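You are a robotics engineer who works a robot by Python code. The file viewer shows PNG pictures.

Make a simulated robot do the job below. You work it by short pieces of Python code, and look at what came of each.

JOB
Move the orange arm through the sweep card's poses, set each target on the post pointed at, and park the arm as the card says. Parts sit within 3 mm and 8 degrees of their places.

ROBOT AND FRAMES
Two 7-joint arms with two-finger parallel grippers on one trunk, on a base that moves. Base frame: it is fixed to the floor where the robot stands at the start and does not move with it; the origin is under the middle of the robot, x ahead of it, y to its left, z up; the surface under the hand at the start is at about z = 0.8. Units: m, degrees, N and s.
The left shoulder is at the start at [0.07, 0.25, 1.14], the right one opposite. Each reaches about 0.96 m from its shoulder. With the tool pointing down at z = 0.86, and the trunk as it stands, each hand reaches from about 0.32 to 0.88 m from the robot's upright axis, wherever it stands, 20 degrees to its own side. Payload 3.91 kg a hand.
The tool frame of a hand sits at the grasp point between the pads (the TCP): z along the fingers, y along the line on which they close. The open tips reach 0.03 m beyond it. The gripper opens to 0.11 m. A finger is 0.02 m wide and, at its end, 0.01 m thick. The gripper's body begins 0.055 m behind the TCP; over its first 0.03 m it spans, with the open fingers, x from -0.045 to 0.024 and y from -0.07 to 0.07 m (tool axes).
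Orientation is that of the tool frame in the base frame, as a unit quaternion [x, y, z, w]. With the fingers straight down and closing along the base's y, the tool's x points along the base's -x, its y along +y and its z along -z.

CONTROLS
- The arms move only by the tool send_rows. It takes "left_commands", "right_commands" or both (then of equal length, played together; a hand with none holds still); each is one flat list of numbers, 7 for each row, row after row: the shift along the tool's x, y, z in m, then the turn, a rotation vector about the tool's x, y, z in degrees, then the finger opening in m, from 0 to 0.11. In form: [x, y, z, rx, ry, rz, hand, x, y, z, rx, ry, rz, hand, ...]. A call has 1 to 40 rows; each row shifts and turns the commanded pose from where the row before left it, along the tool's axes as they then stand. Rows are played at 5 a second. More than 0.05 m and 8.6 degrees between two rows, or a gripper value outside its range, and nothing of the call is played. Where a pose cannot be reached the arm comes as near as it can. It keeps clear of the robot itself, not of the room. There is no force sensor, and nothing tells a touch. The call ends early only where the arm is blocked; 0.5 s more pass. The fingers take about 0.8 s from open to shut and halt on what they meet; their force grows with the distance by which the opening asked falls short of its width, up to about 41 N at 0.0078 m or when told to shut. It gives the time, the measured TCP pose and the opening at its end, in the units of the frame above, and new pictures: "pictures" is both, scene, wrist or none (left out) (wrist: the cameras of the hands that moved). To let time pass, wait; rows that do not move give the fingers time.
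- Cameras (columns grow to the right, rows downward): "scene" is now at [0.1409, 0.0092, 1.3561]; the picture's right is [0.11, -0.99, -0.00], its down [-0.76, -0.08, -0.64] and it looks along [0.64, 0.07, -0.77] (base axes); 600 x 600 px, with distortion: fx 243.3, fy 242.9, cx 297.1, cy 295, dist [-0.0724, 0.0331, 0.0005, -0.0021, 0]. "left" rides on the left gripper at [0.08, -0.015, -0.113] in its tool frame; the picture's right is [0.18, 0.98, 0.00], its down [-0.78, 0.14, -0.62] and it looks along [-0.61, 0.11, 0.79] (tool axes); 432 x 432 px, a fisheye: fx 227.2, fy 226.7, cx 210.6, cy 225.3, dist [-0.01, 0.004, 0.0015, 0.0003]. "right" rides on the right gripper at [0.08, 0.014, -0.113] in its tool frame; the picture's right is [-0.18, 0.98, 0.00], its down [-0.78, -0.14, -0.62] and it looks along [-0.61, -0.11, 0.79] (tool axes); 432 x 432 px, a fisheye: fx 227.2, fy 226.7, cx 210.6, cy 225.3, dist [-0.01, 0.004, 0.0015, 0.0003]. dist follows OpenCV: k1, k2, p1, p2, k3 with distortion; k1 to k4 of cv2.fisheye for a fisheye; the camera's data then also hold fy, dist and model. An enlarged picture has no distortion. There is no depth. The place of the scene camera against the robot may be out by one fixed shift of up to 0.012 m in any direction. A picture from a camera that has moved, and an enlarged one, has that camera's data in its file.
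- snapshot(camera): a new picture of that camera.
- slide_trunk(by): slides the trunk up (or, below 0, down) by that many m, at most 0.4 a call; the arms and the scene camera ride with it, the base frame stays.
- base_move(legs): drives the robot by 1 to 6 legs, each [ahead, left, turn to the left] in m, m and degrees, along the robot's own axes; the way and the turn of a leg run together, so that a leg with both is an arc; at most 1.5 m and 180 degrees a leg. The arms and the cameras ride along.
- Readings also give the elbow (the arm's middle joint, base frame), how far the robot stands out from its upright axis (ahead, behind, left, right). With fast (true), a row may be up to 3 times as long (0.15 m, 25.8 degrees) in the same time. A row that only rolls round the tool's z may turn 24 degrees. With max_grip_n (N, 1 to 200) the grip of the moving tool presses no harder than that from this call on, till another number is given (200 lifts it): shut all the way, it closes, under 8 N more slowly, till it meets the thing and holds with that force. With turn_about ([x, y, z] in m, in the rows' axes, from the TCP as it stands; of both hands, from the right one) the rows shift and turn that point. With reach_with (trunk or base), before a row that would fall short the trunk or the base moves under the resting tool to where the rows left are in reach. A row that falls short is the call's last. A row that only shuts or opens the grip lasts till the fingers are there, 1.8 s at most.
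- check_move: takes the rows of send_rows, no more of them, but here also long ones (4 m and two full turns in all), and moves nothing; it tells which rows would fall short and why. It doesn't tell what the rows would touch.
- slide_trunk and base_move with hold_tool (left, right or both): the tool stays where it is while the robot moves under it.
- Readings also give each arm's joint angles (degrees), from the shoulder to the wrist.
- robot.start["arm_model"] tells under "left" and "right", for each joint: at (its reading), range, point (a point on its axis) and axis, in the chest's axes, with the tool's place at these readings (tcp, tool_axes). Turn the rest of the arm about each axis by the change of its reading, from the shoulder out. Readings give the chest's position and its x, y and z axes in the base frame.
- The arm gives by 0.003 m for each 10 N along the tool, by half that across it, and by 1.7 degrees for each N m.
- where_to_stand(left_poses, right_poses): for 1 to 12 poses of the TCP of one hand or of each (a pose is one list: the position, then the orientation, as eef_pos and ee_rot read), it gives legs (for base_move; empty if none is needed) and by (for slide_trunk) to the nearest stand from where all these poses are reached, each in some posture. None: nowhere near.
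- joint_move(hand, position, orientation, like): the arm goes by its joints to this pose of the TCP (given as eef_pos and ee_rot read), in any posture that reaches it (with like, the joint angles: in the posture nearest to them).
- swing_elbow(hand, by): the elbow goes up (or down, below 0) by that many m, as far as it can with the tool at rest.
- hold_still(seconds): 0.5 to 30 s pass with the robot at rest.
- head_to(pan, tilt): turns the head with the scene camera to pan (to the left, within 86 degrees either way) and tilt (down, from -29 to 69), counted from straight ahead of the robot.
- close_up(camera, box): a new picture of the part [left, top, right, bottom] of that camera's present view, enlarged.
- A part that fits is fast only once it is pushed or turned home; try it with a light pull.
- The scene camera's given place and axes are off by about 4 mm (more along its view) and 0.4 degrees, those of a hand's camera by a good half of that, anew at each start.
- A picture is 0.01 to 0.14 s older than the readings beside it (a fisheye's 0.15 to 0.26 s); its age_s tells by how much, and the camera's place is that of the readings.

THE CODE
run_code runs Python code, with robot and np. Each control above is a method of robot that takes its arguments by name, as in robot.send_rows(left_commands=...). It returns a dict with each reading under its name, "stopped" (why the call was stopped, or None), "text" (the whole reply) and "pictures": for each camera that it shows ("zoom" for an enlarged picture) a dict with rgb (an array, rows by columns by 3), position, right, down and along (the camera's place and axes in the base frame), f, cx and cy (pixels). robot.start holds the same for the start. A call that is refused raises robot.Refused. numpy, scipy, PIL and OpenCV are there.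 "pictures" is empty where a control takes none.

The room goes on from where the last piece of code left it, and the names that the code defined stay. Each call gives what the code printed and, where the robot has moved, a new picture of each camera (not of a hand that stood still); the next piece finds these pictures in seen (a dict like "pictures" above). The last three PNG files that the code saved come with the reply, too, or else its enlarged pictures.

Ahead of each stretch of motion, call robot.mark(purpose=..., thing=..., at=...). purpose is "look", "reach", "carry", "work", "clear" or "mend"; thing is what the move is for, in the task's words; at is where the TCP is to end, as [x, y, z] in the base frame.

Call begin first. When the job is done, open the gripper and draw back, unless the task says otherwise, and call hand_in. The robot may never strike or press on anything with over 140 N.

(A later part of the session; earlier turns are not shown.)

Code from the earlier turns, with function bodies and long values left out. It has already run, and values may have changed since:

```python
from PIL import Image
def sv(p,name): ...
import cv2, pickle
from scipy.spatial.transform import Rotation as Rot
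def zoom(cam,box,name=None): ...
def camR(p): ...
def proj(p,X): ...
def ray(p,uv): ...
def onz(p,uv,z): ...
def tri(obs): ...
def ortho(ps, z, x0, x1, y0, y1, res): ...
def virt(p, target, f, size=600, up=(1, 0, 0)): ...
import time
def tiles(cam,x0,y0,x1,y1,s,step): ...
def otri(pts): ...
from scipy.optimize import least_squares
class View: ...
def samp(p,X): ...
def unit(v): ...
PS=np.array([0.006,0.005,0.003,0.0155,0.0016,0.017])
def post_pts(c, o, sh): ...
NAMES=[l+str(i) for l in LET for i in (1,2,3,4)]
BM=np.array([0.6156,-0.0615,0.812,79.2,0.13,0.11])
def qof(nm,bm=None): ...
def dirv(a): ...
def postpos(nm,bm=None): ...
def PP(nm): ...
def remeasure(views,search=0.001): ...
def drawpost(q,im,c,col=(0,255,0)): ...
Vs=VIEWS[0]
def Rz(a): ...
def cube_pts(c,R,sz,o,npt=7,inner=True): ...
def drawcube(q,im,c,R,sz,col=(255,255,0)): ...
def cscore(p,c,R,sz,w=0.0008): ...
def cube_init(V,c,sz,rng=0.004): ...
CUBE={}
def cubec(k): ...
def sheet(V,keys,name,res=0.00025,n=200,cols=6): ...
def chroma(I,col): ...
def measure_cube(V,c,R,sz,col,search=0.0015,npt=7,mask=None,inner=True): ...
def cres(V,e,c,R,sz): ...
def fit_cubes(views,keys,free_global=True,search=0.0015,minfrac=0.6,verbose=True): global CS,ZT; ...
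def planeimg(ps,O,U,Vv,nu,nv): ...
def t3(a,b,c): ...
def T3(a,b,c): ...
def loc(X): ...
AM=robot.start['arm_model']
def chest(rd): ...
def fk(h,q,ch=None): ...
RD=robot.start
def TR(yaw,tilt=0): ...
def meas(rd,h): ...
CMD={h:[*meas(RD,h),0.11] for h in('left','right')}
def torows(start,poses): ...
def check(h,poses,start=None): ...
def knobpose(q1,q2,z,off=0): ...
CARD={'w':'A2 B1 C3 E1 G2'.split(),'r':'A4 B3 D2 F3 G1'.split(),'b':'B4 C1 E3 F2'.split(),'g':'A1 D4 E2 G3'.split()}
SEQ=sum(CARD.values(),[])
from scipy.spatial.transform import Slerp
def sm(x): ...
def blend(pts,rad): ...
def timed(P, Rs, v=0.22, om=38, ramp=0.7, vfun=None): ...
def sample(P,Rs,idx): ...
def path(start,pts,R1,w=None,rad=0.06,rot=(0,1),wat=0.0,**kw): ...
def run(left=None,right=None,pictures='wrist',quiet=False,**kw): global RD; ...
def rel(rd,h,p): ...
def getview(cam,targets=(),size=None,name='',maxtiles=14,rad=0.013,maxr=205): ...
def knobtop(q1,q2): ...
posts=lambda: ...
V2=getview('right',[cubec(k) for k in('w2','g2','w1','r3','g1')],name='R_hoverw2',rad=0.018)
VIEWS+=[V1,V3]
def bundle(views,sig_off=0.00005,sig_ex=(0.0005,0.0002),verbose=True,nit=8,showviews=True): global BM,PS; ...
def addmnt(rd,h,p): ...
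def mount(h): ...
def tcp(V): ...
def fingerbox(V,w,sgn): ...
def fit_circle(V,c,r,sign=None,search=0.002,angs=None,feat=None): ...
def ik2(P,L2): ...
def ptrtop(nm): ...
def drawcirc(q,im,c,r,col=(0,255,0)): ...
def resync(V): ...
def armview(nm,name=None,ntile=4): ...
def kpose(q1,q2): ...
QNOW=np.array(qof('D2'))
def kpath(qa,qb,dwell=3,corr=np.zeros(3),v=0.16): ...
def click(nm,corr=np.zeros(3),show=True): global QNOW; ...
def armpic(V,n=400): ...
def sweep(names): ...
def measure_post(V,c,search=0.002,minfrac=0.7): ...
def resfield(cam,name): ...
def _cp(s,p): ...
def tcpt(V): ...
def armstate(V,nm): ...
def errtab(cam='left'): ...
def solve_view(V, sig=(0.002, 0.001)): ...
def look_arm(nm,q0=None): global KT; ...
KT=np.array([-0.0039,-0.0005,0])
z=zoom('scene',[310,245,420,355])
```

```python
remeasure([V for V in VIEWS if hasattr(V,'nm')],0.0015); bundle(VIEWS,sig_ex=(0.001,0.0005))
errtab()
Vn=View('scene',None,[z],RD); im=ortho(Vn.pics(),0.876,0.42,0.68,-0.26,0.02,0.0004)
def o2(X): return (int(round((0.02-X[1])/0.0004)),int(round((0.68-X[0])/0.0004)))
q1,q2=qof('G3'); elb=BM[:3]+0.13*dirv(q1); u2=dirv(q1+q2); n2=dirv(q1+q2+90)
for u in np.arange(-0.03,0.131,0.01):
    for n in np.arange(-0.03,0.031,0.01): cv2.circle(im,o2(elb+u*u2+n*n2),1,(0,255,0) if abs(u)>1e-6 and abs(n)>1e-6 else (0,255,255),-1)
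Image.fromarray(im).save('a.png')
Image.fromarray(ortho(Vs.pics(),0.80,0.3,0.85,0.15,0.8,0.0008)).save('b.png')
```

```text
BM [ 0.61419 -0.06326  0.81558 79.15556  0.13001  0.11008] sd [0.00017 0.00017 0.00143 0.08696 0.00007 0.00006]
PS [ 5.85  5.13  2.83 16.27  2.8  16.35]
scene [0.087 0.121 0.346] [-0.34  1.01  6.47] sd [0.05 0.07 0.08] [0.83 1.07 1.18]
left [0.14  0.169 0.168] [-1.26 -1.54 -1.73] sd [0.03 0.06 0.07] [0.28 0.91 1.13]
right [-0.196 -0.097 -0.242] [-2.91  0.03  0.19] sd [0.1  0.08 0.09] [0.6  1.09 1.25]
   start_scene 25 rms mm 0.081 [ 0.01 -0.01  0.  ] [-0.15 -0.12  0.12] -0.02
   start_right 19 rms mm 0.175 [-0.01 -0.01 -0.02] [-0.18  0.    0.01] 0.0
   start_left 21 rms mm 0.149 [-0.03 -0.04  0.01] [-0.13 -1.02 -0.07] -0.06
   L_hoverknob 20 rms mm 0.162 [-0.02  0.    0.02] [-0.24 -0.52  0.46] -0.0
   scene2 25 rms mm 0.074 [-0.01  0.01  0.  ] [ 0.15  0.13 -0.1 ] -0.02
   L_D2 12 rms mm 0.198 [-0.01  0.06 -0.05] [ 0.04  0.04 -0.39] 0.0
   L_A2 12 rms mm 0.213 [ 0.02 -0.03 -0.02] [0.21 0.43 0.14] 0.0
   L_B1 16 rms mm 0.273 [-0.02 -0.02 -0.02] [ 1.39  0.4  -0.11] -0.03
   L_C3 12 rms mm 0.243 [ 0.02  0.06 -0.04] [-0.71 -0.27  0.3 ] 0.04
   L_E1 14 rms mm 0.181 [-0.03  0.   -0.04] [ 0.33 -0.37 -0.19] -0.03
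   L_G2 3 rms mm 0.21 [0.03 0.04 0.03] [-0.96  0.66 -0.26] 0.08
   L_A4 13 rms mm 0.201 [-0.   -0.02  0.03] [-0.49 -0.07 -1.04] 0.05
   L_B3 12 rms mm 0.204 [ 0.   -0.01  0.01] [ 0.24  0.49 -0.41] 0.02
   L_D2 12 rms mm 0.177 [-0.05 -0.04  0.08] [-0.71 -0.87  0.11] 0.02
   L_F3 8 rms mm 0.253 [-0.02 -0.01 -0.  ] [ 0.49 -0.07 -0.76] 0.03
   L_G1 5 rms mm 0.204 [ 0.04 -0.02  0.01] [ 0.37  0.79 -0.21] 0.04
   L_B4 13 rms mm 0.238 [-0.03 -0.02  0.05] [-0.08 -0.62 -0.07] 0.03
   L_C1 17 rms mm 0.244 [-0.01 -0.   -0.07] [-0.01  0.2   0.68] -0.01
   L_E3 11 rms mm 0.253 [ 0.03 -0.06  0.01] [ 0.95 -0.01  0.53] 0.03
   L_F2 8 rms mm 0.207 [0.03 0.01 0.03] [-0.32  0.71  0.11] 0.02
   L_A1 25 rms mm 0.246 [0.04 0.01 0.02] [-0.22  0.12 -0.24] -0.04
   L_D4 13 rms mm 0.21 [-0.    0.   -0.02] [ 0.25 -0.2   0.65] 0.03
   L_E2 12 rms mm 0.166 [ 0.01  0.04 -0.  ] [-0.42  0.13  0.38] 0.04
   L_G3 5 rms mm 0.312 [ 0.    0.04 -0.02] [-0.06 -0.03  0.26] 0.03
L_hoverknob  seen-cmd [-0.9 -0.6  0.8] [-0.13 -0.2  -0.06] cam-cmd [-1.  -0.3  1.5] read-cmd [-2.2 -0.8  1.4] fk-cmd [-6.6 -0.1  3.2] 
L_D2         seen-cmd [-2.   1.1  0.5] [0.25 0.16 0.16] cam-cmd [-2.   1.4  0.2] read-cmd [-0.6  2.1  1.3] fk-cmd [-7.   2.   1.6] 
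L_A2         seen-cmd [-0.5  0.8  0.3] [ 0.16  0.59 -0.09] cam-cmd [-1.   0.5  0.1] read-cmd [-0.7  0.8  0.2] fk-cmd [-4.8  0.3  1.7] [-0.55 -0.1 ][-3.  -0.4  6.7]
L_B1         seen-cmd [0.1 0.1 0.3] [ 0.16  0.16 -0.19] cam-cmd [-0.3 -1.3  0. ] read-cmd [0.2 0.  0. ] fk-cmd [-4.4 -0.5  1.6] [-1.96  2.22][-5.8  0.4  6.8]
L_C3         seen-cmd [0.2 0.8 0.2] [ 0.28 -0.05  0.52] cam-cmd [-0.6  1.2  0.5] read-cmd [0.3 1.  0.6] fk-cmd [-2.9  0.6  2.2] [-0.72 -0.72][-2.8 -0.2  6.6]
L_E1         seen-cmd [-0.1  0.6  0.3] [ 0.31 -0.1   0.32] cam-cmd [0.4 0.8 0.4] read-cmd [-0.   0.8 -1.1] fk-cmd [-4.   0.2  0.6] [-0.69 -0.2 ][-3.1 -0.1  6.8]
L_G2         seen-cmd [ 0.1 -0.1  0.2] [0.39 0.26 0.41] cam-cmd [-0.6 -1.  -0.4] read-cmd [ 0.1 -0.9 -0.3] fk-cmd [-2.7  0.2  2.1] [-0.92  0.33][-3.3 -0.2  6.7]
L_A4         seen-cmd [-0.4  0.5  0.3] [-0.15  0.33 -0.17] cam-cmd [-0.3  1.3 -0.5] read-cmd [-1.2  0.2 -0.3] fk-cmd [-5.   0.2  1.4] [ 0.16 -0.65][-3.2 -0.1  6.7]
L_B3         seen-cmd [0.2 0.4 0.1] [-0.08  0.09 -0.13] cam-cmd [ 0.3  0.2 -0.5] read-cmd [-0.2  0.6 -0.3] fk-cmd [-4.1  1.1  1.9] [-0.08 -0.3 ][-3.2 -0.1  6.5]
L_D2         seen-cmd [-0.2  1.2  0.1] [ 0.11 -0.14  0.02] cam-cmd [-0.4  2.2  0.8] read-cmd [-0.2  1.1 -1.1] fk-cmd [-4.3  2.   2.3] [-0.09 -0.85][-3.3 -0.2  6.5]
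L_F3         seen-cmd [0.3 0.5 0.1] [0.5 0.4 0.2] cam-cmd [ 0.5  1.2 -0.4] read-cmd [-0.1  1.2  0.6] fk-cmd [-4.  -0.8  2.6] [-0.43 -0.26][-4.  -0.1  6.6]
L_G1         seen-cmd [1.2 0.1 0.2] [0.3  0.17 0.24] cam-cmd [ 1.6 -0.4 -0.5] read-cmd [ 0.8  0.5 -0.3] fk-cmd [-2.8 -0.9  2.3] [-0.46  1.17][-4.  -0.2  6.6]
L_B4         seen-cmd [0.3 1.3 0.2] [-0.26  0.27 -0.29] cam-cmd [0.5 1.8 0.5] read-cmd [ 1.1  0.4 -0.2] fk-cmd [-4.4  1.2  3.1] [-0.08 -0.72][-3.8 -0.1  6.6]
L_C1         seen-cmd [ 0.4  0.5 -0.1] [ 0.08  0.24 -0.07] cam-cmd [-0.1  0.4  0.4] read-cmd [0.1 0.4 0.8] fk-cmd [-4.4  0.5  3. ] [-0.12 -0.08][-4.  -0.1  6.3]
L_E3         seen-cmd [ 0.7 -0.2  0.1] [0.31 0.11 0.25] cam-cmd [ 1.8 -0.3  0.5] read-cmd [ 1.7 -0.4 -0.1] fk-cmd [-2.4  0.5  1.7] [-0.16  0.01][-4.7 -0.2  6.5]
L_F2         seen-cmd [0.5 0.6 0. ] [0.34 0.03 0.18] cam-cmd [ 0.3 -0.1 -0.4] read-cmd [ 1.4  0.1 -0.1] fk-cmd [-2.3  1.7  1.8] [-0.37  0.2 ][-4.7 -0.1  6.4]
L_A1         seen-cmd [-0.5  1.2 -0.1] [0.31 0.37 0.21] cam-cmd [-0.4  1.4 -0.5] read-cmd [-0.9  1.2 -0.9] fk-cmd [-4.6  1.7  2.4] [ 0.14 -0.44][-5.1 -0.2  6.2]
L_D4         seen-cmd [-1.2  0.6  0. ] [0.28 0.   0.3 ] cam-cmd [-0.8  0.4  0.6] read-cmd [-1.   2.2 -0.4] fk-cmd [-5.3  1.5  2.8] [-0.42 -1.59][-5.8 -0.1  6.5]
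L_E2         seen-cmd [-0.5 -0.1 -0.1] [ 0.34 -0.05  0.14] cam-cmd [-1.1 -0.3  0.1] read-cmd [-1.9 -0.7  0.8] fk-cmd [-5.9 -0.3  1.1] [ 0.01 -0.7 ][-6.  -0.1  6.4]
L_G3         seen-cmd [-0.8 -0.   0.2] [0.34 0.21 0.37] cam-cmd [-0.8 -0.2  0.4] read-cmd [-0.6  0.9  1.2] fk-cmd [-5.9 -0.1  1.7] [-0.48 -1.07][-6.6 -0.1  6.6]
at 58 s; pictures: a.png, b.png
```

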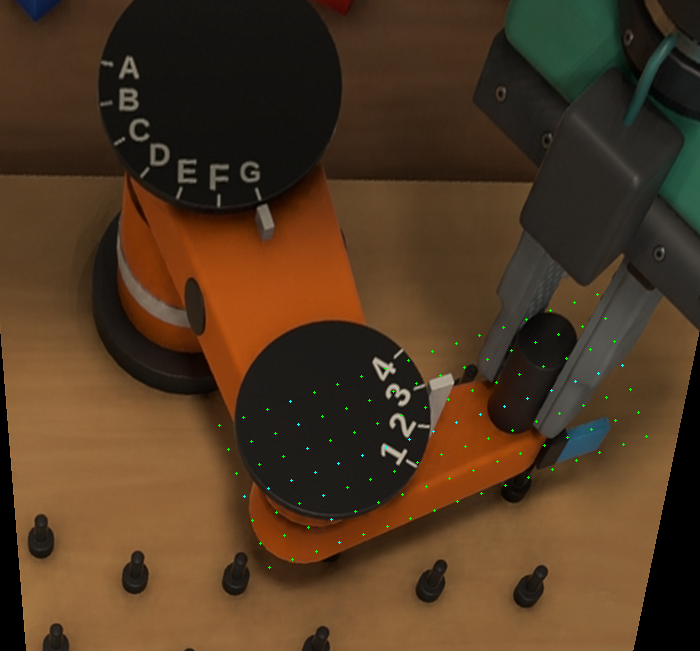

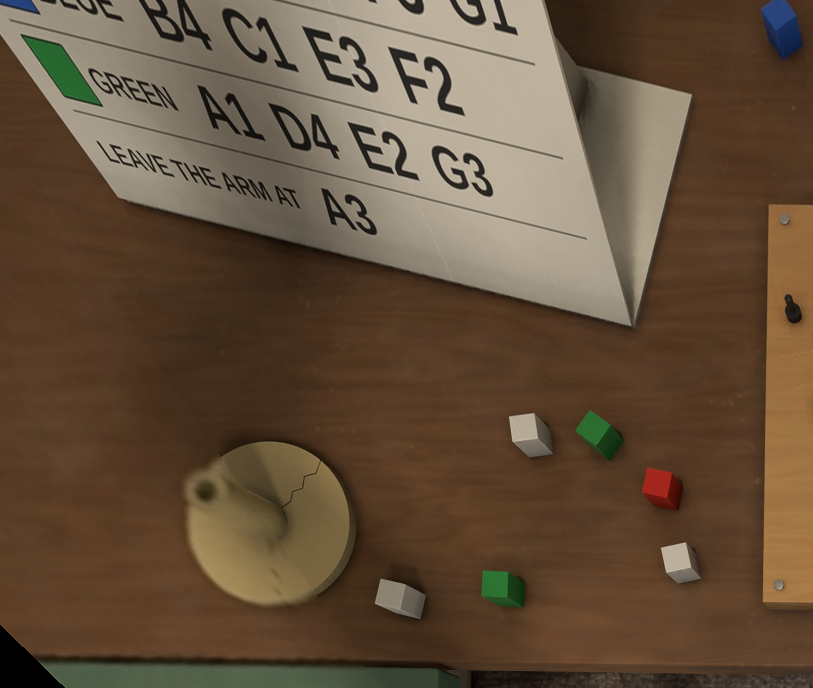

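```python
VIEWS[1].skip={'b3','r1','b4'}
ZT=0.7996; CS=np.array([0.02]*3)
cv=[VIEWS[0],VIEWS[1],VIEWS[2],V2]
for k in CUBE:
    s,c,yaw=cube_init(Vs,cubec(k),CS,0.005); CUBE[k][:2]=c[:2]
fit_cubes(cv[:3],list(CUBE),search=0.002,verbose=False); fit_cubes(cv[:3],list(CUBE),search=0.001,verbose=False)
print(ZT,CS,{k:v.round(4).tolist() for k,v in CUBE.items()})
def boxpts(lo,hi,st=0.004):
    g=[np.linspace(a,b,max(2,int((b-a)/st)+1)) for a,b in zip(lo,hi)]; G=np.stack(np.meshgrid(*g,indexing='ij'),-1).reshape(-1,3)
    return G[(np.isclose(G,lo)|np.isclose(G,hi)).any(1)]
def cylpts(r,z0,z1,cx=0):
    a=np.radians(np.arange(0,360,12)); return np.array([[cx+r*np.cos(t),r*np.sin(t),z] for t in a for z in np.linspace(z0,z1,4)])
from functools import lru_cache
@lru_cache(None)
def grippts(h,w):
    F=[];B=[]
    for s in(-1,1):
        for t,z0,z1,x in((0.01,0,0.03,0.01),(0.015,-0.045,0.001,0.01),(0.018,-0.06,-0.045,0.013)):
            y=sorted([s*w/2,s*(w/2+t)]); F.append(boxpts([-x,y[0],z0],[x,y[1],z1],0.004))
    B.append(boxpts([-0.024,-0.066,-0.105],[0.024,0.066,-0.055],0.007)); B.append(boxpts([-0.048,-0.022,-0.115],[-0.02,0.022,-0.055],0.007))
    B.append(cylpts(0.047,-0.15,-0.105)); B.append(cylpts(0.065,-0.24,-0.155))
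    cy=-0.018 if h=='left' else 0.018; B.append(boxpts([0.06,cy-0.025,-0.15],[0.115,cy+0.025,-0.098],0.008))
    return np.vstack(F),np.vstack(B)
def prism(d2,z,z0,z1):
    dz=np.maximum(z0-z,z-z1); return np.minimum(np.maximum(d2,dz),0)+np.hypot(np.maximum(d2,0),np.maximum(dz,0))
def segd(X,a,b,ra,rb):
    ab=(b-a)[:2]; t=np.clip((X[:,:2]-a[:2])@ab/(ab@ab+1e-12),0,1); return np.linalg.norm(X[:,:2]-a[:2]-t[:,None]*ab,axis=1)-(ra+(rb-ra)*t)
def boxd2(X,c,yaw,hx,hy):
    d=np.abs((X[:,:2]-c[:2])@Rz(yaw)[:2,:2])-[hx,hy]; return np.minimum(d.max(1),0)+np.linalg.norm(np.maximum(d,0),axis=1)
def sd_arm(X,q):
    b=BM[:3]; e=b+0.13*dirv(q[0]); u=dirv(q[0]+q[1]); k=e+0.084*u; z=X[:,2]
    return np.min([prism(segd(X,b,b,.042,.042),z,.8,.828),prism(segd(X,b,b,.031,.031),z,.8,.9),prism(segd(X,b,b,.046,.046),z,.9,.9075),prism(segd(X,b,e,.030,.026),z,.874,.902),
      prism(segd(X,e,e,.036,.036),z,.9,.905),prism(segd(X,e,k,.025,.015),z,.853,.877),prism(boxd2(X,e+0.110*u,q[0]+q[1],0.016,0.020),z,.848,.870),prism(segd(X,k,k,.011,.011),z,.87,.906),prism(segd(X,e+.039*u,e+.047*u,.002,.002),z,.87,.904)],0)
CA=np.array([0.591,0.294,0.80]); CB=np.array([0.691,0.704,0.80]); CC=np.array([0.736,0.256,1.065])
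def sd_card(X):
    u=unit(CB-CA); v=CC-CA; v=v-u*(v@u); L=np.linalg.norm(v); v=v/L; n=np.cross(u,v)
    d=np.stack([np.abs((X-CA)@u-0.21)-0.215,np.abs((X-CA)@v-L/2)-L/2,np.abs((X-CA)@n)-0.003],-1)
    return np.minimum(d.max(1),0)+np.linalg.norm(np.maximum(d,0),axis=1)
LID=np.array([0.43,0.578,0.8])
PLACED={}   # post -> (cube, yaw)
LEFT=set(CUBE)
def clear(h,P,R,w,q,own=None,post=None,held=None,detail=False):
    F,B=grippts(h,round(w,3)); X=P+np.vstack([F,B] if held is None else [F,held,B])@R.T; z=X[:,2]; Fp=X[:len(X)-len(B)]
    d={'wall':(0.895-X[:,0]).min(),'card':sd_card(X).min(),'arm':sd_arm(X,q).min(),'lid':min(prism(segd(X,LID,LID,.068,.068),z,.8,.85).min(),prism(segd(X,LID,LID,.03,.03),z,.8,.92).min())}
    if Fp[:,2].min()<0.88:
        for k in LEFT:
            if k!=own and np.linalg.norm(CUBE[k][:2]-P[:2])<0.12: d[k]=prism(boxd2(Fp,CUBE[k],CUBE[k][2],.01,.01),Fp[:,2],.79,.82).min()
        for n in NAMES:
            c=PP(n)
            if n!=post and np.linalg.norm(c[:2]-P[:2])<0.1:
                d[n]=prism(boxd2(Fp,c,PLACED[n][1],.01,.01),Fp[:,2],.8,.841).min() if n in PLACED else prism(segd(Fp,c,c,.006,.006),Fp[:,2],.8,.834).min()
    k=min(d,key=d.get); return d if detail else (round(1000*d[k],1),k)
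def grasp(c_bottom,yaw,tilt,h_tip=0.007):
    # TCP such that the pads' middle line crosses the cube's axis 13 mm above its foot
    R=TR(yaw,tilt); t=np.radians(tilt); ht=max(h_tip,0.004+0.01*np.sin(t)); s=(0.013-ht)/np.cos(t)
    return np.asarray(c_bottom)+[0,0,0.013]-R[:,2]*(0.03-s),R
res=[]
for pose in NAMES:
    if pose in SEQ: continue
    q=qof(pose); o={}
    for n in SEQ:
        o[n]=max(min(clear('left',*grasp(PP(n)+[0,0,0.005+dz],y-0.8,0),0.028,q,post=n,detail=True)['arm'] for dz in(0,0.02,0.04)) for y in(0,90,-90))
    print(pose,sorted([(round(1000*v,1),k) for k,v in o.items()])[:5])
```

```text
0.7994388121591837 [0.01978817 0.01978817 0.01952718] {'b1': [0.817, 0.172, 35.1502], 'b2': [0.7699, 0.0048, 40.0094], 'b3': [0.8167, -0.0723, 82.6163], 'b4': [0.7829, -0.5623, 18.7826], 'r1': [0.8268, 0.0002, 66.8936], 'r2': [0.7723, -0.1344, 61.8834], 'r3': [0.7777, -0.2218, 24.8998], 'r4': [0.8321, -0.4199, 2.9758], 'r5': [0.4534, 0.2658, 78.7471], 'g1': [0.8319, -0.1969, 42.0759], 'g2': [0.7611, -0.4053, 73.5155], 'g3': [0.4958, 0.3155, 54.1086], 'g4': [0.3751, 0.3913, 86.66], 'w1': [0.8363, -0.302, 81.8328], 'w2': [0.6699, -0.5004, -2.6625], 'w3': [0.496, 0.3691, 7.966], 'w4': [0.3953, 0.2512, 11.7694], 'w5': [0.3674, 0.4722, 76.8834]}
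A3 [(np.float64(8.9), 'A4'), (np.float64(11.6), 'A2'), (np.float64(16.1), 'B3'), (np.float64(19.8), 'B1'), (np.float64(21.0), 'B4')]
B2 [(np.float64(-2.4), 'A4'), (np.float64(8.2), 'A2'), (np.float64(8.7), 'C1'), (np.float64(8.9), 'B3'), (np.float64(9.3), 'B1')]
C2 [(np.float64(-13.0), 'A4'), (np.float64(-5.5), 'B3'), (np.float64(2.1), 'B4'), (np.float64(8.5), 'C1'), (np.float64(10.1), 'C3')]
C4 [(np.float64(-13.0), 'A4'), (np.float64(-11.9), 'B4'), (np.float64(1.7), 'C3'), (np.float64(6.6), 'B3'), (np.float64(12.6), 'D4')]
D1 [(np.float64(-13.0), 'A4'), (np.float64(-13.0), 'B4'), (np.float64(-10.4), 'B3'), (np.float64(-5.2), 'C3'), (np.float64(8.9), 'D2')]
D3 [(np.float64(-13.0), 'A4'), (np.float64(-13.0), 'B4'), (np.float64(-11.9), 'C3'), (np.float64(-9.0), 'B3'), (np.float64(1.8), 'E2')]
E4 [(np.float64(-13.0), 'B4'), (np.float64(-11.9), 'D4'), (np.float64(-2.4), 'C3'), (np.float64(6.5), 'A4'), (np.float64(6.6), 'E3')]
F1 [(np.float64(-13.0), 'D4'), (np.float64(-11.9), 'E2'), (np.float64(-11.9), 'E3'), (np.float64(2.6), 'F2'), (np.float64(7.6), 'C3')]
F4 [(np.float64(-13.0), 'D4'), (np.float64(1.7), 'E3'), (np.float64(6.6), 'F3'), (np.float64(7.6), 'C3'), (np.float64(7.6), 'D2')]
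G4 [(np.float64(-13.0), 'D4'), (np.float64(-2.4), 'E3'), (np.float64(3.9), 'G3'), (np.float64(5.8), 'F3'), (np.float64(7.6), 'E2')]
at 58 s; pictures: none, as the robot has not moved
```

```python
def armclear(h,n,q,yaw,tilt=0,w=0.028):
    return min(clear(h,*grasp(PP(n)+[0,0,0.005+dz],yaw,tilt),w,q,post=n,detail=True)['arm'] for dz in(0,0.01,0.025,0.04,0.06))
for pose,ns in(('B2',['A2','B1','A4','B3','B4','C1','A1']),('G3',['G2','F3','D2','E1','C3'])):
    for n in ns: print(pose,n,{y:round(1000*armclear('left',n,qof(pose),y)) for y in range(-90,91,15)})
```

```text
B2 A2 {-90: 8, -75: 7, -60: 5, -45: 2, -30: 1, -15: 1, 0: 1, 15: 1, 30: 2, 45: 6, 60: 7, 75: 8, 90: 8}
B2 B1 {-90: 7, -75: 3, -60: -1, -45: -4, -30: -3, -15: -3, 0: -4, 15: 1, 30: 4, 45: 7, 60: 9, 75: 9, 90: 9}
B2 A4 {-90: -2, -75: -1, -60: -5, -45: -6, -30: -6, -15: -6, 0: -6, 15: -5, 30: -1, 45: 4, 60: 5, 75: 0, 90: -2}
B2 B3 {-90: 9, -75: 7, -60: 4, -45: 0, -30: -4, -15: -3, 0: -4, 15: -4, 30: -1, 45: 4, 60: 7, 75: 7, 90: 7}
B2 B4 {-90: 11, -75: 9, -60: 11, -45: 10, -30: 8, -15: 10, 0: 10, 15: 8, 30: 17, 45: 15, 60: 12, 75: 11, 90: 11}
B2 C1 {-90: -8, -75: -9, -60: -7, -45: -2, -30: 4, -15: 8, 0: 9, 15: 6, 30: 2, 45: -1, 60: -6, 75: -8, 90: -8}
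B2 A1 {-90: 14, -75: 13, -60: 10, -45: 13, -30: 8, -15: 8, 0: 8, 15: 8, 30: 8, 45: 8, 60: 20, 75: 31, 90: 36}
G3 G2 {-90: -4, -75: -3, -60: -4, -45: -2, -30: 3, -15: 7, 0: 7, 15: 7, 30: 7, 45: 5, 60: 0, 75: -3, 90: -4}
G3 F3 {-90: -12, -75: -12, -60: -12, -45: -12, -30: -12, -15: -12, 0: -10, 15: -4, 30: -2, 45: -7, 60: -12, 75: -12, 90: -12}
G3 D2 {-90: 25, -75: 25, -60: 27, -45: 29, -30: 25, -15: 26, 0: 20, 15: 11, 30: 11, 45: 13, 60: 10, 75: 13, 90: 25}
G3 E1 {-90: 13, -75: 22, -60: 29, -45: 28, -30: 32, -15: 30, 0: 28, 15: 28, 30: 15, 45: 12, 60: 15, 75: 13, 90: 13}
G3 C3 {-90: 22, -75: 26, -60: 24, -45: 22, -30: 24, -15: 12, 0: 8, 15: 10, 30: 9, 45: 8, 60: 15, 75: 27, 90: 38}
at 58 s; pictures: none, as the robot has not moved
```

```python
@lru_cache(None)
def grippts(h,w):
    F=[];B=[]
    for s in(-1,1):
        for t,z0,z1,x in((0.01,0,0.03,0.01),(0.0155,-0.045,0.001,0.01),(0.016,-0.06,-0.045,0.012)):
            y=sorted([s*w/2,s*(w/2+t)]); F.append(boxpts([-x,y[0],z0],[x,y[1],z1],0.004))
    B.append(boxpts([-0.024,-0.066,-0.105],[0.024,0.066,-0.055],0.007)); B.append(boxpts([-0.048,-0.022,-0.115],[-0.02,0.022,-0.055],0.007))
    B.append(cylpts(0.047,-0.15,-0.105)); B.append(cylpts(0.065,-0.24,-0.155))
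    cy=-0.018 if h=='left' else 0.018; B.append(boxpts([0.06,cy-0.025,-0.15],[0.115,cy+0.025,-0.098],0.008))
    return np.vstack(F),np.vstack(B)
QB2=qof('B2')
def ik(h,P,R,q0=None,elbow_z=None):
    q0=np.array(RD[h+'_joint angles'] if q0 is None else q0,float); rng=np.array(AM[h]['range'],float); big=rng.copy(); big[6]=[-400,400]
    def f(q):
        p,Rt,pts,_=fk(h,q); return np.r_[(p-P)*1000,np.degrees(Rot.from_matrix(Rt@R.T).as_rotvec())*3,(q[2]+95)*0.01]
    s=least_squares(f,np.clip(q0,big[:,0]+.1,big[:,1]-.1),bounds=big.T,max_nfev=40); return s.x,np.linalg.norm(s.fun[:3]),fk(h,s.x)[2]
for k,hs in (('w4','l'),('w3','l'),('w5','l'),('r5','l'),('g3','l'),('g4','l'),('b1','l'),('b2','lr'),('r1','lr'),('b3','lr'),('r2','r'),('r3','r'),('g1','r'),('w1','r'),('r4','r'),('g2','r'),('b4','r'),('w2','r')):
  for h in [{'l':'left','r':'right'}[c] for c in hs]:
    for yaw in [CUBE[k][2]+90*i for i in range(-2,3)]:
        if not((-60<yaw<110) if h=='left' else (-110<yaw<60)): continue
        s=''
        for tilt in ((0,) if CUBE[k][0]<0.7 else (0,10,15,20,25)):
            if tilt and abs(yaw)>80: continue
            P,R=grasp(np.r_[CUBE[k][:2],ZT],yaw,tilt); q,e,pts=ik(h,P,R,[95,40,-95,70,-88,85,-120])
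            c=clear(h,P,R,0.042,QB2,own=k); s+=' | t%d %s%s j4 %d j7 %d%s'%(tilt,c[1],round(c[0]),q[3],q[6],' X' if e>1 else '')
        print(k,h[0],round(yaw),s)
```

```text
w4 l 12  | t0 r541 j4 132 j7 -96
w4 l 102  | t0 r516 j4 132 j7 -6
w3 l 8  | t0 g38 j4 113 j7 -126
w3 l 98  | t0 g332 j4 113 j7 -36
w5 l -13  | t0 lid17 j4 125 j7 -160
w5 l 77  | t0 lid39 j4 125 j7 -70
r5 l -11  | t0 g323 j4 123 j7 -126
r5 l 79  | t0 w417 j4 123 j7 -36
g3 l -36  | t0 w314 j4 115 j7 -162
g3 l 54  | t0 w319 j4 115 j7 -72
g4 l -3  | t0 w536 j4 130 j7 -135
g4 l 87  | t0 w561 j4 130 j7 -45
b1 l -55  | t0 wall10 j4 25 j7 -215 | t10 card6 j4 39 j7 -211 | t15 card-3 j4 44 j7 -211 | t20 card-3 j4 49 j7 -211 | t25 card-2 j4 52 j7 -212
b1 l 35  | t0 wall13 j4 25 j7 -125 | t10 wall32 j4 41 j7 -113 | t15 wall38 j4 47 j7 -107 | t20 wall44 j4 52 j7 -102 | t25 arm42 j4 56 j7 -98
b2 l -50  | t0 r121 j4 32 j7 -193 | t10 r120 j4 48 j7 -187 | t15 arm20 j4 53 j7 -185 | t20 arm18 j4 58 j7 -183 | t25 arm17 j4 62 j7 -181
b2 l 40  | t0 r118 j4 32 j7 -103 | t10 arm6 j4 42 j7 -94 | t15 arm0 j4 45 j7 -89 | t20 arm-3 j4 48 j7 -86 | t25 arm-2 j4 51 j7 -82
b2 r -50  | t0 r121 j4 29 j7 -94 | t10 r120 j4 36 j7 -86 | t15 r120 j4 38 j7 -82 | t20 r120 j4 40 j7 -79 | t25 r120 j4 42 j7 -76
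b2 r 40  | t0 r118 j4 29 j7 -184 | t10 arm5 j4 47 j7 -175 | t15 arm-3 j4 53 j7 -172 | t20 arm-14 j4 59 j7 -169 | t25 arm-22 j4 63 j7 -166
r1 l -23  | t0 wall3 j4 5 j7 -181 X | t10 wall29 j4 14 j7 -177 | t15 b228 j4 31 j7 -167 | t20 b227 j4 41 j7 -161 | t25 b225 j4 48 j7 -156
r1 l 67  | t0 wall-2 j4 5 j7 -91 X | t10 wall4 j4 5 j7 -87 X | t15 wall6 j4 5 j7 -85 X | t20 wall9 j4 5 j7 -83 X | t25 b210 j4 5 j7 -81 X
r1 r -23  | t0 wall3 j4 5 j7 -135 X | t10 wall29 j4 5 j7 -131 X | t15 b228 j4 16 j7 -124 | t20 b227 j4 28 j7 -115 | t25 b225 j4 35 j7 -108
b3 l -7  | t0 wall14 j4 5 j7 -161 X | t10 arm22 j4 5 j7 -159 X | t15 arm11 j4 12 j7 -154 | t20 arm0 j4 30 j7 -142 | t25 arm-1 j4 39 j7 -135
b3 l 83  | t0 wall10 j4 5 j7 -71 X
b3 r -97  | t0 wall10 j4 5 j7 -65 X
b3 r -7  | t0 wall14 j4 5 j7 -155 X | t10 arm23 j4 36 j7 -137 | t15 arm12 j4 44 j7 -130 | t20 arm1 j4 50 j7 -125 | t25 arm-2 j4 56 j7 -119
r2 r -28  | t0 arm30 j4 47 j7 -117 | t10 arm5 j4 57 j7 -107 | t15 arm-3 j4 61 j7 -102 | t20 arm-7 j4 65 j7 -98 | t25 arm-17 j4 69 j7 -94
r3 r -65  | t0 g116 j4 48 j7 -86 | t10 g116 j4 53 j7 -79 | t15 g116 j4 55 j7 -76 | t20 g116 j4 56 j7 -73 | t25 g116 j4 58 j7 -71
r3 r 25  | t0 g140 j4 48 j7 -176 | t10 g139 j4 60 j7 -171 | t15 g139 j4 65 j7 -168 | t20 g139 j4 69 j7 -165 | t25 g139 j4 73 j7 -163
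g1 r -48  | t0 wall-2 j4 5 j7 -124 X | t10 wall8 j4 31 j7 -107 | t15 wall12 j4 37 j7 -101 | t20 r314 j4 42 j7 -96 | t25 r313 j4 45 j7 -92
g1 r 42  | t0 wall-2 j4 5 j7 -214 X | t10 wall12 j4 35 j7 -201 | t15 wall17 j4 42 j7 -199 | t20 wall22 j4 48 j7 -198 | t25 r327 j4 52 j7 -197
w1 r -98  | t0 wall-10 j4 5 j7 -82 X
w1 r -8  | t0 wall-6 j4 5 j7 -172 X | t10 wall22 j4 38 j7 -154 | t15 wall30 j4 46 j7 -148 | t20 wall38 j4 52 j7 -142 | t25 wall43 j4 58 j7 -137
r4 r -87  | t0 wall-4 j4 5 j7 -102 X
r4 r 3  | t0 wall-2 j4 5 j7 -192 X | t10 wall28 j4 29 j7 -180 | t15 wall36 j4 39 j7 -175 | t20 g241 j4 47 j7 -170 | t25 g239 j4 53 j7 -166
g2 r -106  | t0 r428 j4 48 j7 -60
g2 r -16  | t0 r450 j4 48 j7 -150 | t10 r449 j4 61 j7 -141 | t15 r449 j4 66 j7 -136 | t20 r449 j4 71 j7 -132 | t25 r449 j4 75 j7 -127
b4 r -71  | t0 wall42 j4 5 j7 -129 X | t10 wall46 j4 22 j7 -116 | t15 wall49 j4 31 j7 -109 | t20 wall51 j4 37 j7 -103 | t25 wall53 j4 42 j7 -97
b4 r 19  | t0 wall47 j4 5 j7 -219 X | t10 wall73 j4 25 j7 -212 | t15 wall80 j4 34 j7 -209 | t20 wall88 j4 40 j7 -208 | t25 wall91 j4 45 j7 -208
w2 r -93  | t0 wall158 j4 68 j7 -73
w2 r -3  | t0 wall160 j4 68 j7 -163
at 58 s; pictures: none, as the robot has not moved
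```

```python
KT=np.array([-0.0065,-0.0001,0])
pl=kpath(QNOW,qof('B2'),dwell=0)
robot.mark(purpose='work',thing='orange arm, off the listed posts',at=pl[-1][0].round(4).tolist())
r=run(left=pl,pictures='both',quiet=True); QNOW=np.array(qof('B2'))
V=look_arm('B2'); Image.fromarray(armpic(V,600)).save('a.png')
```

```text
B2 t 61.8 seen-cmd [-0.8 -0.1 -0.1] [0.08 0.41 0.25] posts 14 extra [-1.  -0.2  0. ] dq [ 0.45 -0.56] knob in tool [-6.4 -0.1  6.3] w 0.0218
at 62 s; pictures: scene, left, a.png
```

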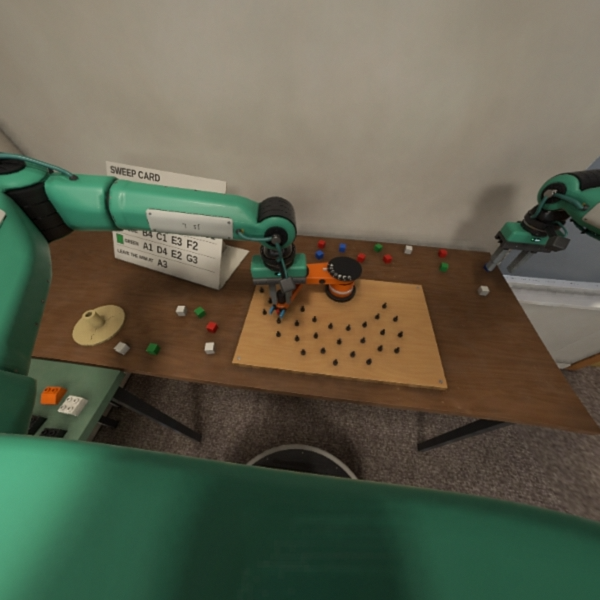

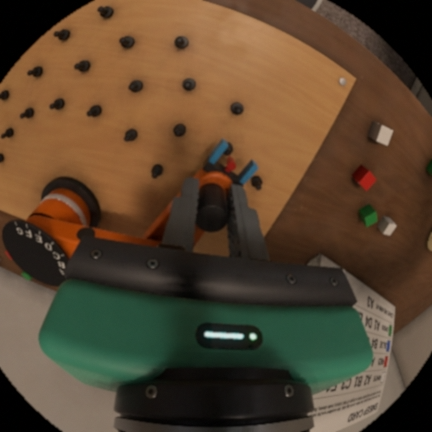

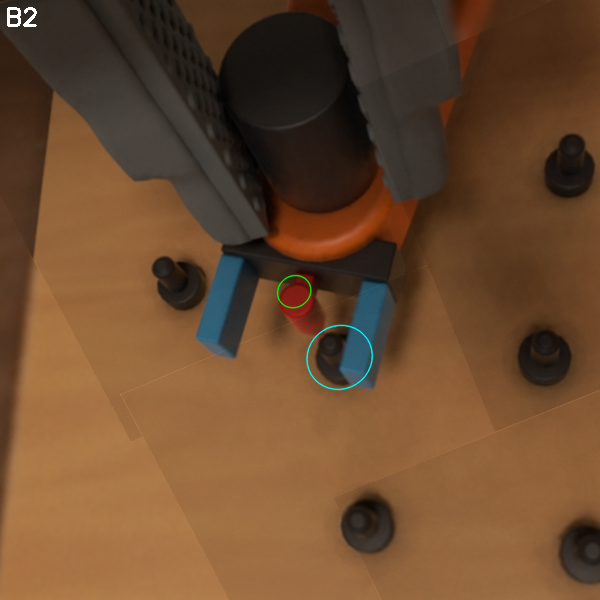

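```python
VB=getview('left',[cubec(k) for k in('w4','r5','g3','w3','g4')],rad=0.018,maxr=225); VB.extra=V.extra.copy()
old={k:CUBE[k].copy() for k in CUBE}
fit_cubes([VIEWS[0],VIEWS[2],VB],['w4','r5','g3','w3','g4','w5'],free_global=False)
print({k:(1000*(CUBE[k]-old[k])[:2]).round(1).tolist() for k in('w4','r5','g3','w3','g4','w5')})
QARM=np.array(qof('B2'))
def armclr(h,P,R,q0):
    q,e,pts=ik(h,P,R,q0); t=np.linspace(0,1,25)[:,None]; X=pts[3]*(1-t)+pts[5]*t
    return sd_card(X).min()-0.05,q,e
def path_ok(h,pl,start,held=None,margin=0.018,verbose=False):
    ps=[tuple(start)]+list(pl); dense=[]
    for a,b in zip(ps[:-1],ps[1:]):
        n=max(1,int(np.linalg.norm(a[0]-b[0])/0.008+0.5)); sl=Slerp([0,1],Rot.from_matrix([a[1],b[1]]))
        for t in np.arange(n)/n: dense.append((a[0]*(1-t)+b[0]*t,sl(t).as_matrix(),max(a[2],b[2],0.02)))
    dense.append((ps[-1][0],ps[-1][1],max(ps[-1][2],0.02)))
    D=[clear(h,P,R,w,QARM,held=held,detail=True) for P,R,w in dense]; worst=(1,None)
    for (P,R,w),d in zip(dense,D):
        s0=np.linalg.norm((P-dense[0][0])[:2]); s1=np.linalg.norm((P-dense[-1][0])[:2])
        for k,v in d.items():
            need=min(margin,min(D[0].get(k,1),0.009)-0.0015+0.3*s0,min(D[-1].get(k,1),0.009)-0.0015+0.3*s1)
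            if v-need<worst[0]: worst=(v-need,k,round(1000*v,1),P.round(3))
    return worst
def transfer(h,P1,R1,w=None,held=None,start=None,wat=0.0,hmin=0.035,v=0.22,via=None,up0=None,up1=None,rots=((0.12,0.85),(0.2,0.75),(0.0,1.0)),verbose=True):
    start=start or CMD[h]; P0=start[0]; best=None
    for dz in np.arange(hmin,0.2,0.015):
      for lo0,lo1 in ((1,1),(0,1),(1,0)) if dz>hmin+0.02 else ((1,1),):
        H=max(P0[2],P1[2])+dz; A=np.r_[P0[:2],H if lo0 else P0[2]+0.07]; B=np.r_[P1[:2],H if lo1 else P1[2]+0.07]
        if not(lo0 and lo1): continue
        for rot in rots:
          for rad in (0.10,0.05):
            pl=path(start,[A]+([np.r_[via,H]] if via is not None else [])+[B,P1],R1,w=w,rad=rad,rot=rot,wat=wat,v=v)
            wv=path_ok(h,pl,start,held)
            if best is None or wv[0]>best[0][0]: best=(wv,pl)
            if wv[0]>=0:
                if verbose: print('plan H',round(H,3),'rot',rot,'rad',rad,'rows',len(pl),'tightest',wv[1:])
                return pl
    raise RuntimeError('no clear path %s'%(best[0],))
WOPEN=0.042
def pickpose(k,yaw0,tilt):
    yaw=CUBE[k][2]+90*np.round((yaw0-CUBE[k][2])/90); return grasp(np.r_[CUBE[k][:2],ZT],yaw,tilt)
t=time.time()
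P,R=pickpose('w4',102,0); st=[CMD['left'][0],CMD['left'][1],WOPEN]
pl=transfer('left',P,R,w=WOPEN,start=st); print(time.time()-t,check('left',pl)); print(np.array([p[0] for p in pl]).round(3))
```

```text
ZT 0.7994 [0.01979 0.01979 0.01953]
w4 [ 0.3954  0.2512 11.8489] [('start_scene', np.float64(0.29)), ('start_left', np.float64(0.55)), ('left@61.8', np.float64(0.17))]
r5 [ 0.4534  0.2657 78.6163] [('start_scene', np.float64(0.12)), ('start_left', np.float64(0.15)), ('left@61.8', np.float64(0.19))]
g3 [ 0.4958  0.3155 54.2486] [('start_scene', np.float64(0.27)), ('start_left', np.float64(0.21)), ('left@61.8', np.float64(0.22))]
w3 [0.496  0.3692 8.1013] [('start_scene', np.float64(0.14)), ('start_left', np.float64(0.27)), ('left@61.8', np.float64(0.15))]
g4 [ 0.3751  0.3913 86.6507] [('start_scene', np.float64(0.2)), ('start_left', np.float64(0.27))]
w5 [ 0.3674  0.4722 76.8754] [('start_scene', np.float64(0.18)), ('start_left', np.float64(0.33))]
{'w4': [0.0, 0.0], 'r5': [0.1, -0.0], 'g3': [0.0, -0.0], 'w3': [0.0, 0.0], 'g4': [0.0, 0.0], 'w5': [0.0, 0.0]}
plan H 0.977 rot (0.12, 0.85) rad 0.05 rows 18 tightest ('arm', np.float64(5.1), array([0.506, 0.087, 0.912]))
3.058293342590332 every row is in reach
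[[0.506 0.087 0.915]
 [0.506 0.087 0.933]
 [0.5   0.096 0.963]
 [0.486 0.117 0.976]
 [0.473 0.136 0.977]
 [0.462 0.153 0.977]
 [0.451 0.168 0.977]
 [0.441 0.183 0.977]
 [0.431 0.198 0.977]
 [0.422 0.212 0.977]
 [0.412 0.227 0.974]
 [0.403 0.24  0.965]
 [0.397 0.249 0.947]
 [0.395 0.251 0.923]
 [0.395 0.251 0.891]
 [0.395 0.251 0.857]
 [0.395 0.251 0.839]
 [0.395 0.251 0.836]]
at 62 s; pictures: scene, 276_zoom.png, 277_zoom.png
```

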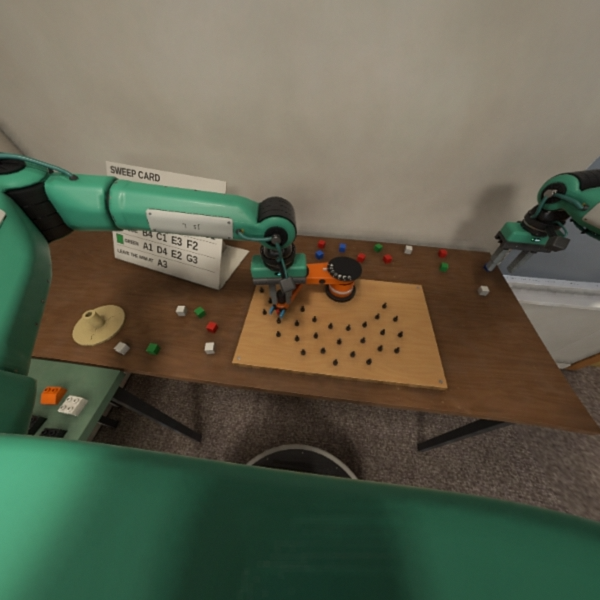

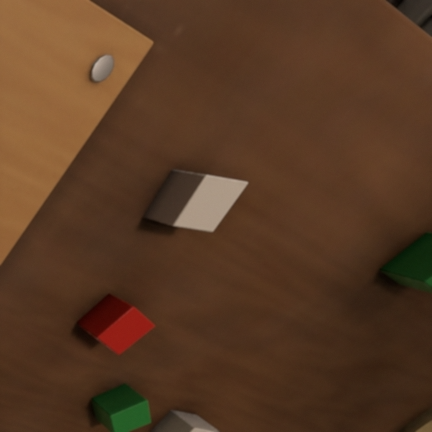

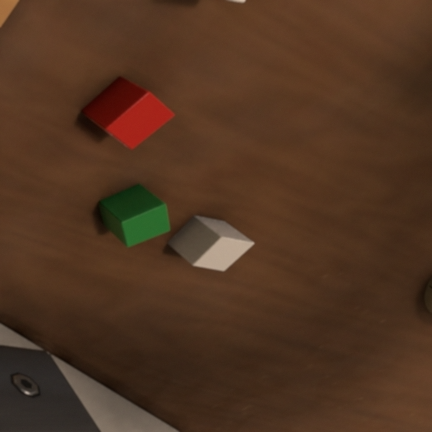

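```python
def path_ok(h,pl,start,held=None,margin=0.018,early=True):
    ps=[tuple(start)]+list(pl); dense=[]
    for a,b in zip(ps[:-1],ps[1:]):
        n=max(1,int(np.linalg.norm(a[0]-b[0])/0.008+0.5)); sl=Slerp([0,1],Rot.from_matrix([a[1],b[1]]))
        for t in np.arange(n)/n: dense.append((a[0]*(1-t)+b[0]*t,sl(t).as_matrix(),max(a[2],b[2],0.02)))
    dense.append((ps[-1][0],ps[-1][1],max(ps[-1][2],0.02)))
    f=lambda i:clear(h,*dense[i],QARM,held=held,detail=True); D0,D1=f(0),f(-1); worst=(1,None)
    for i in list(range(0,len(dense),3))+[i for i in range(len(dense)) if i%3]:
        P=dense[i][0]; s0=np.linalg.norm((P-dense[0][0])[:2]); s1=np.linalg.norm((P-dense[-1][0])[:2])
        for k,v in f(i).items():
            need=min(margin,min(D0.get(k,1),0.009)-0.002+0.25*s0,min(D1.get(k,1),0.009)-0.002+0.25*s1)
            if v-need<worst[0]: worst=(v-need,k,round(1000*v,1),P.round(3))
        if early and worst[0]<0: break
    return worst
def transfer(h,P1,R1,w=None,held=None,start=None,wat=0.0,h0s=None,h1s=None,v=0.22,via=None,rots=((0.1,0.88),(0.2,0.75)),verbose=True,**kw):
    start=start or CMD[h]; P0=start[0]; best=None; hs=[0.04,0.055,0.07,0.09,0.11,0.13,0.15,0.18]; C=[]
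    for a in (h0s or hs):
        for b in (h1s or hs):
            pts=[P0+[0,0,a]]+([np.r_[via,max(P0[2]+a,P1[2]+b)]] if via is not None else [])+[P1+[0,0,b],P1]
            for rad in (0.12,0.06):
                L=np.linalg.norm(np.diff(blend([P0]+pts,rad),axis=0),axis=1).sum()
                for j,rot in enumerate(rots): C.append((L+0.01*j,pts,rad,rot,a,b))
    C.sort(key=lambda c:c[0])
    for L,pts,rad,rot,a,b in C:
        pl=path(start,pts,R1,w=w,rad=rad,rot=rot,wat=wat,v=v,**kw); wv=path_ok(h,pl,start,held)
        if best is None or wv[0]>best[0]: best=wv
        if wv[0]>=0:
            if verbose: print('plan up',a,'down',b,'rot',rot,'rad',rad,'rows',len(pl),'len',round(L,3),'tightest',wv[1:])
            return pl
    raise RuntimeError('no clear path %s'%(best,))
def hold(h,w=None): return (CMD[h][0].copy(),CMD[h][1].copy(),CMD[h][2] if w is None else w)
def ok_reach(h,pl,start=None):
    t=check(h,pl[:40],start)
    if 'every row is in reach' not in t: raise RuntimeError(t)
CMD['left'][0]=CMD['left'][0]+[-0.0003,0.0004,0.0]
P,R=pickpose('w4',102,0); st=hold('left',WOPEN)
pl=transfer('left',P,R,w=WOPEN,start=st); ok_reach('left',pl); print(np.array([p[0] for p in pl]).round(3).tolist())
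robot.mark(purpose='clear',thing='orange arm knob',at=(st[0]+[0,0,0.05]).round(4).tolist())
run(left=[st],pictures='none',quiet=True)
robot.mark(purpose='reach',thing='white target',at=P.round(4).tolist())
r=run(left=pl+[(P,R,0.0)],pictures='both',max_grip_n=200)
def handview(h,extra=(),name=None,size=90,maxtiles=5,rad=0.016):
    P,R=CMD[h][:2]
    V=getview(h,[P+R@[0.0,0,0.027]]+list(extra),name=name,size=size,maxtiles=maxtiles,rad=rad); addmnt(RD,h,V.raw); return V
VG=handview('left',[cubec('r5'),cubec('g3')],rad=0.02)
P,R=tcp(VG); print('cam-cmd',1000*(P-VG.cmd[0]))
c=cubec('w4'); q=virt(VG.best(c),c,2600,600,up=R@[-1,0,0]); im=q['rgb'].copy(); drawcube(q,im,c,Rz(CUBE['w4'][2]),CS); Image.fromarray(np.hstack([im,q['rgb']])).save('a.png')
```

```text
plan up 0.09 down 0.04 rot (0.1, 0.88) rad 0.12 rows 18 len 0.289 tightest ('arm', np.float64(6.0), array([0.503, 0.091, 0.939]))
[[0.506, 0.088, 0.915], [0.505, 0.089, 0.931], [0.5, 0.096, 0.955], [0.49, 0.112, 0.965], [0.48, 0.126, 0.964], [0.472, 0.138, 0.959], [0.464, 0.15, 0.953], [0.457, 0.16, 0.946], [0.45, 0.17, 0.939], [0.444, 0.18, 0.931], [0.437, 0.189, 0.923], [0.43, 0.199, 0.915], [0.423, 0.21, 0.905], [0.416, 0.221, 0.893], [0.407, 0.234, 0.878], [0.398, 0.247, 0.855], [0.395, 0.251, 0.839], [0.395, 0.251, 0.836]]
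left t 66.9 n 19 at [0.3937 0.2519 0.8372] err mm [-1.7  0.7  0.8] deg [0.23 0.11 0.17] w 0.0188 q [91.5, 60.3, -113.5, 133.7, -105.3, 73.7, -2.6] chest z 1.1394
cam-cmd [0.0856598  0.34906342 1.46199503]
at 67 s; pictures: scene, left, a.png
```

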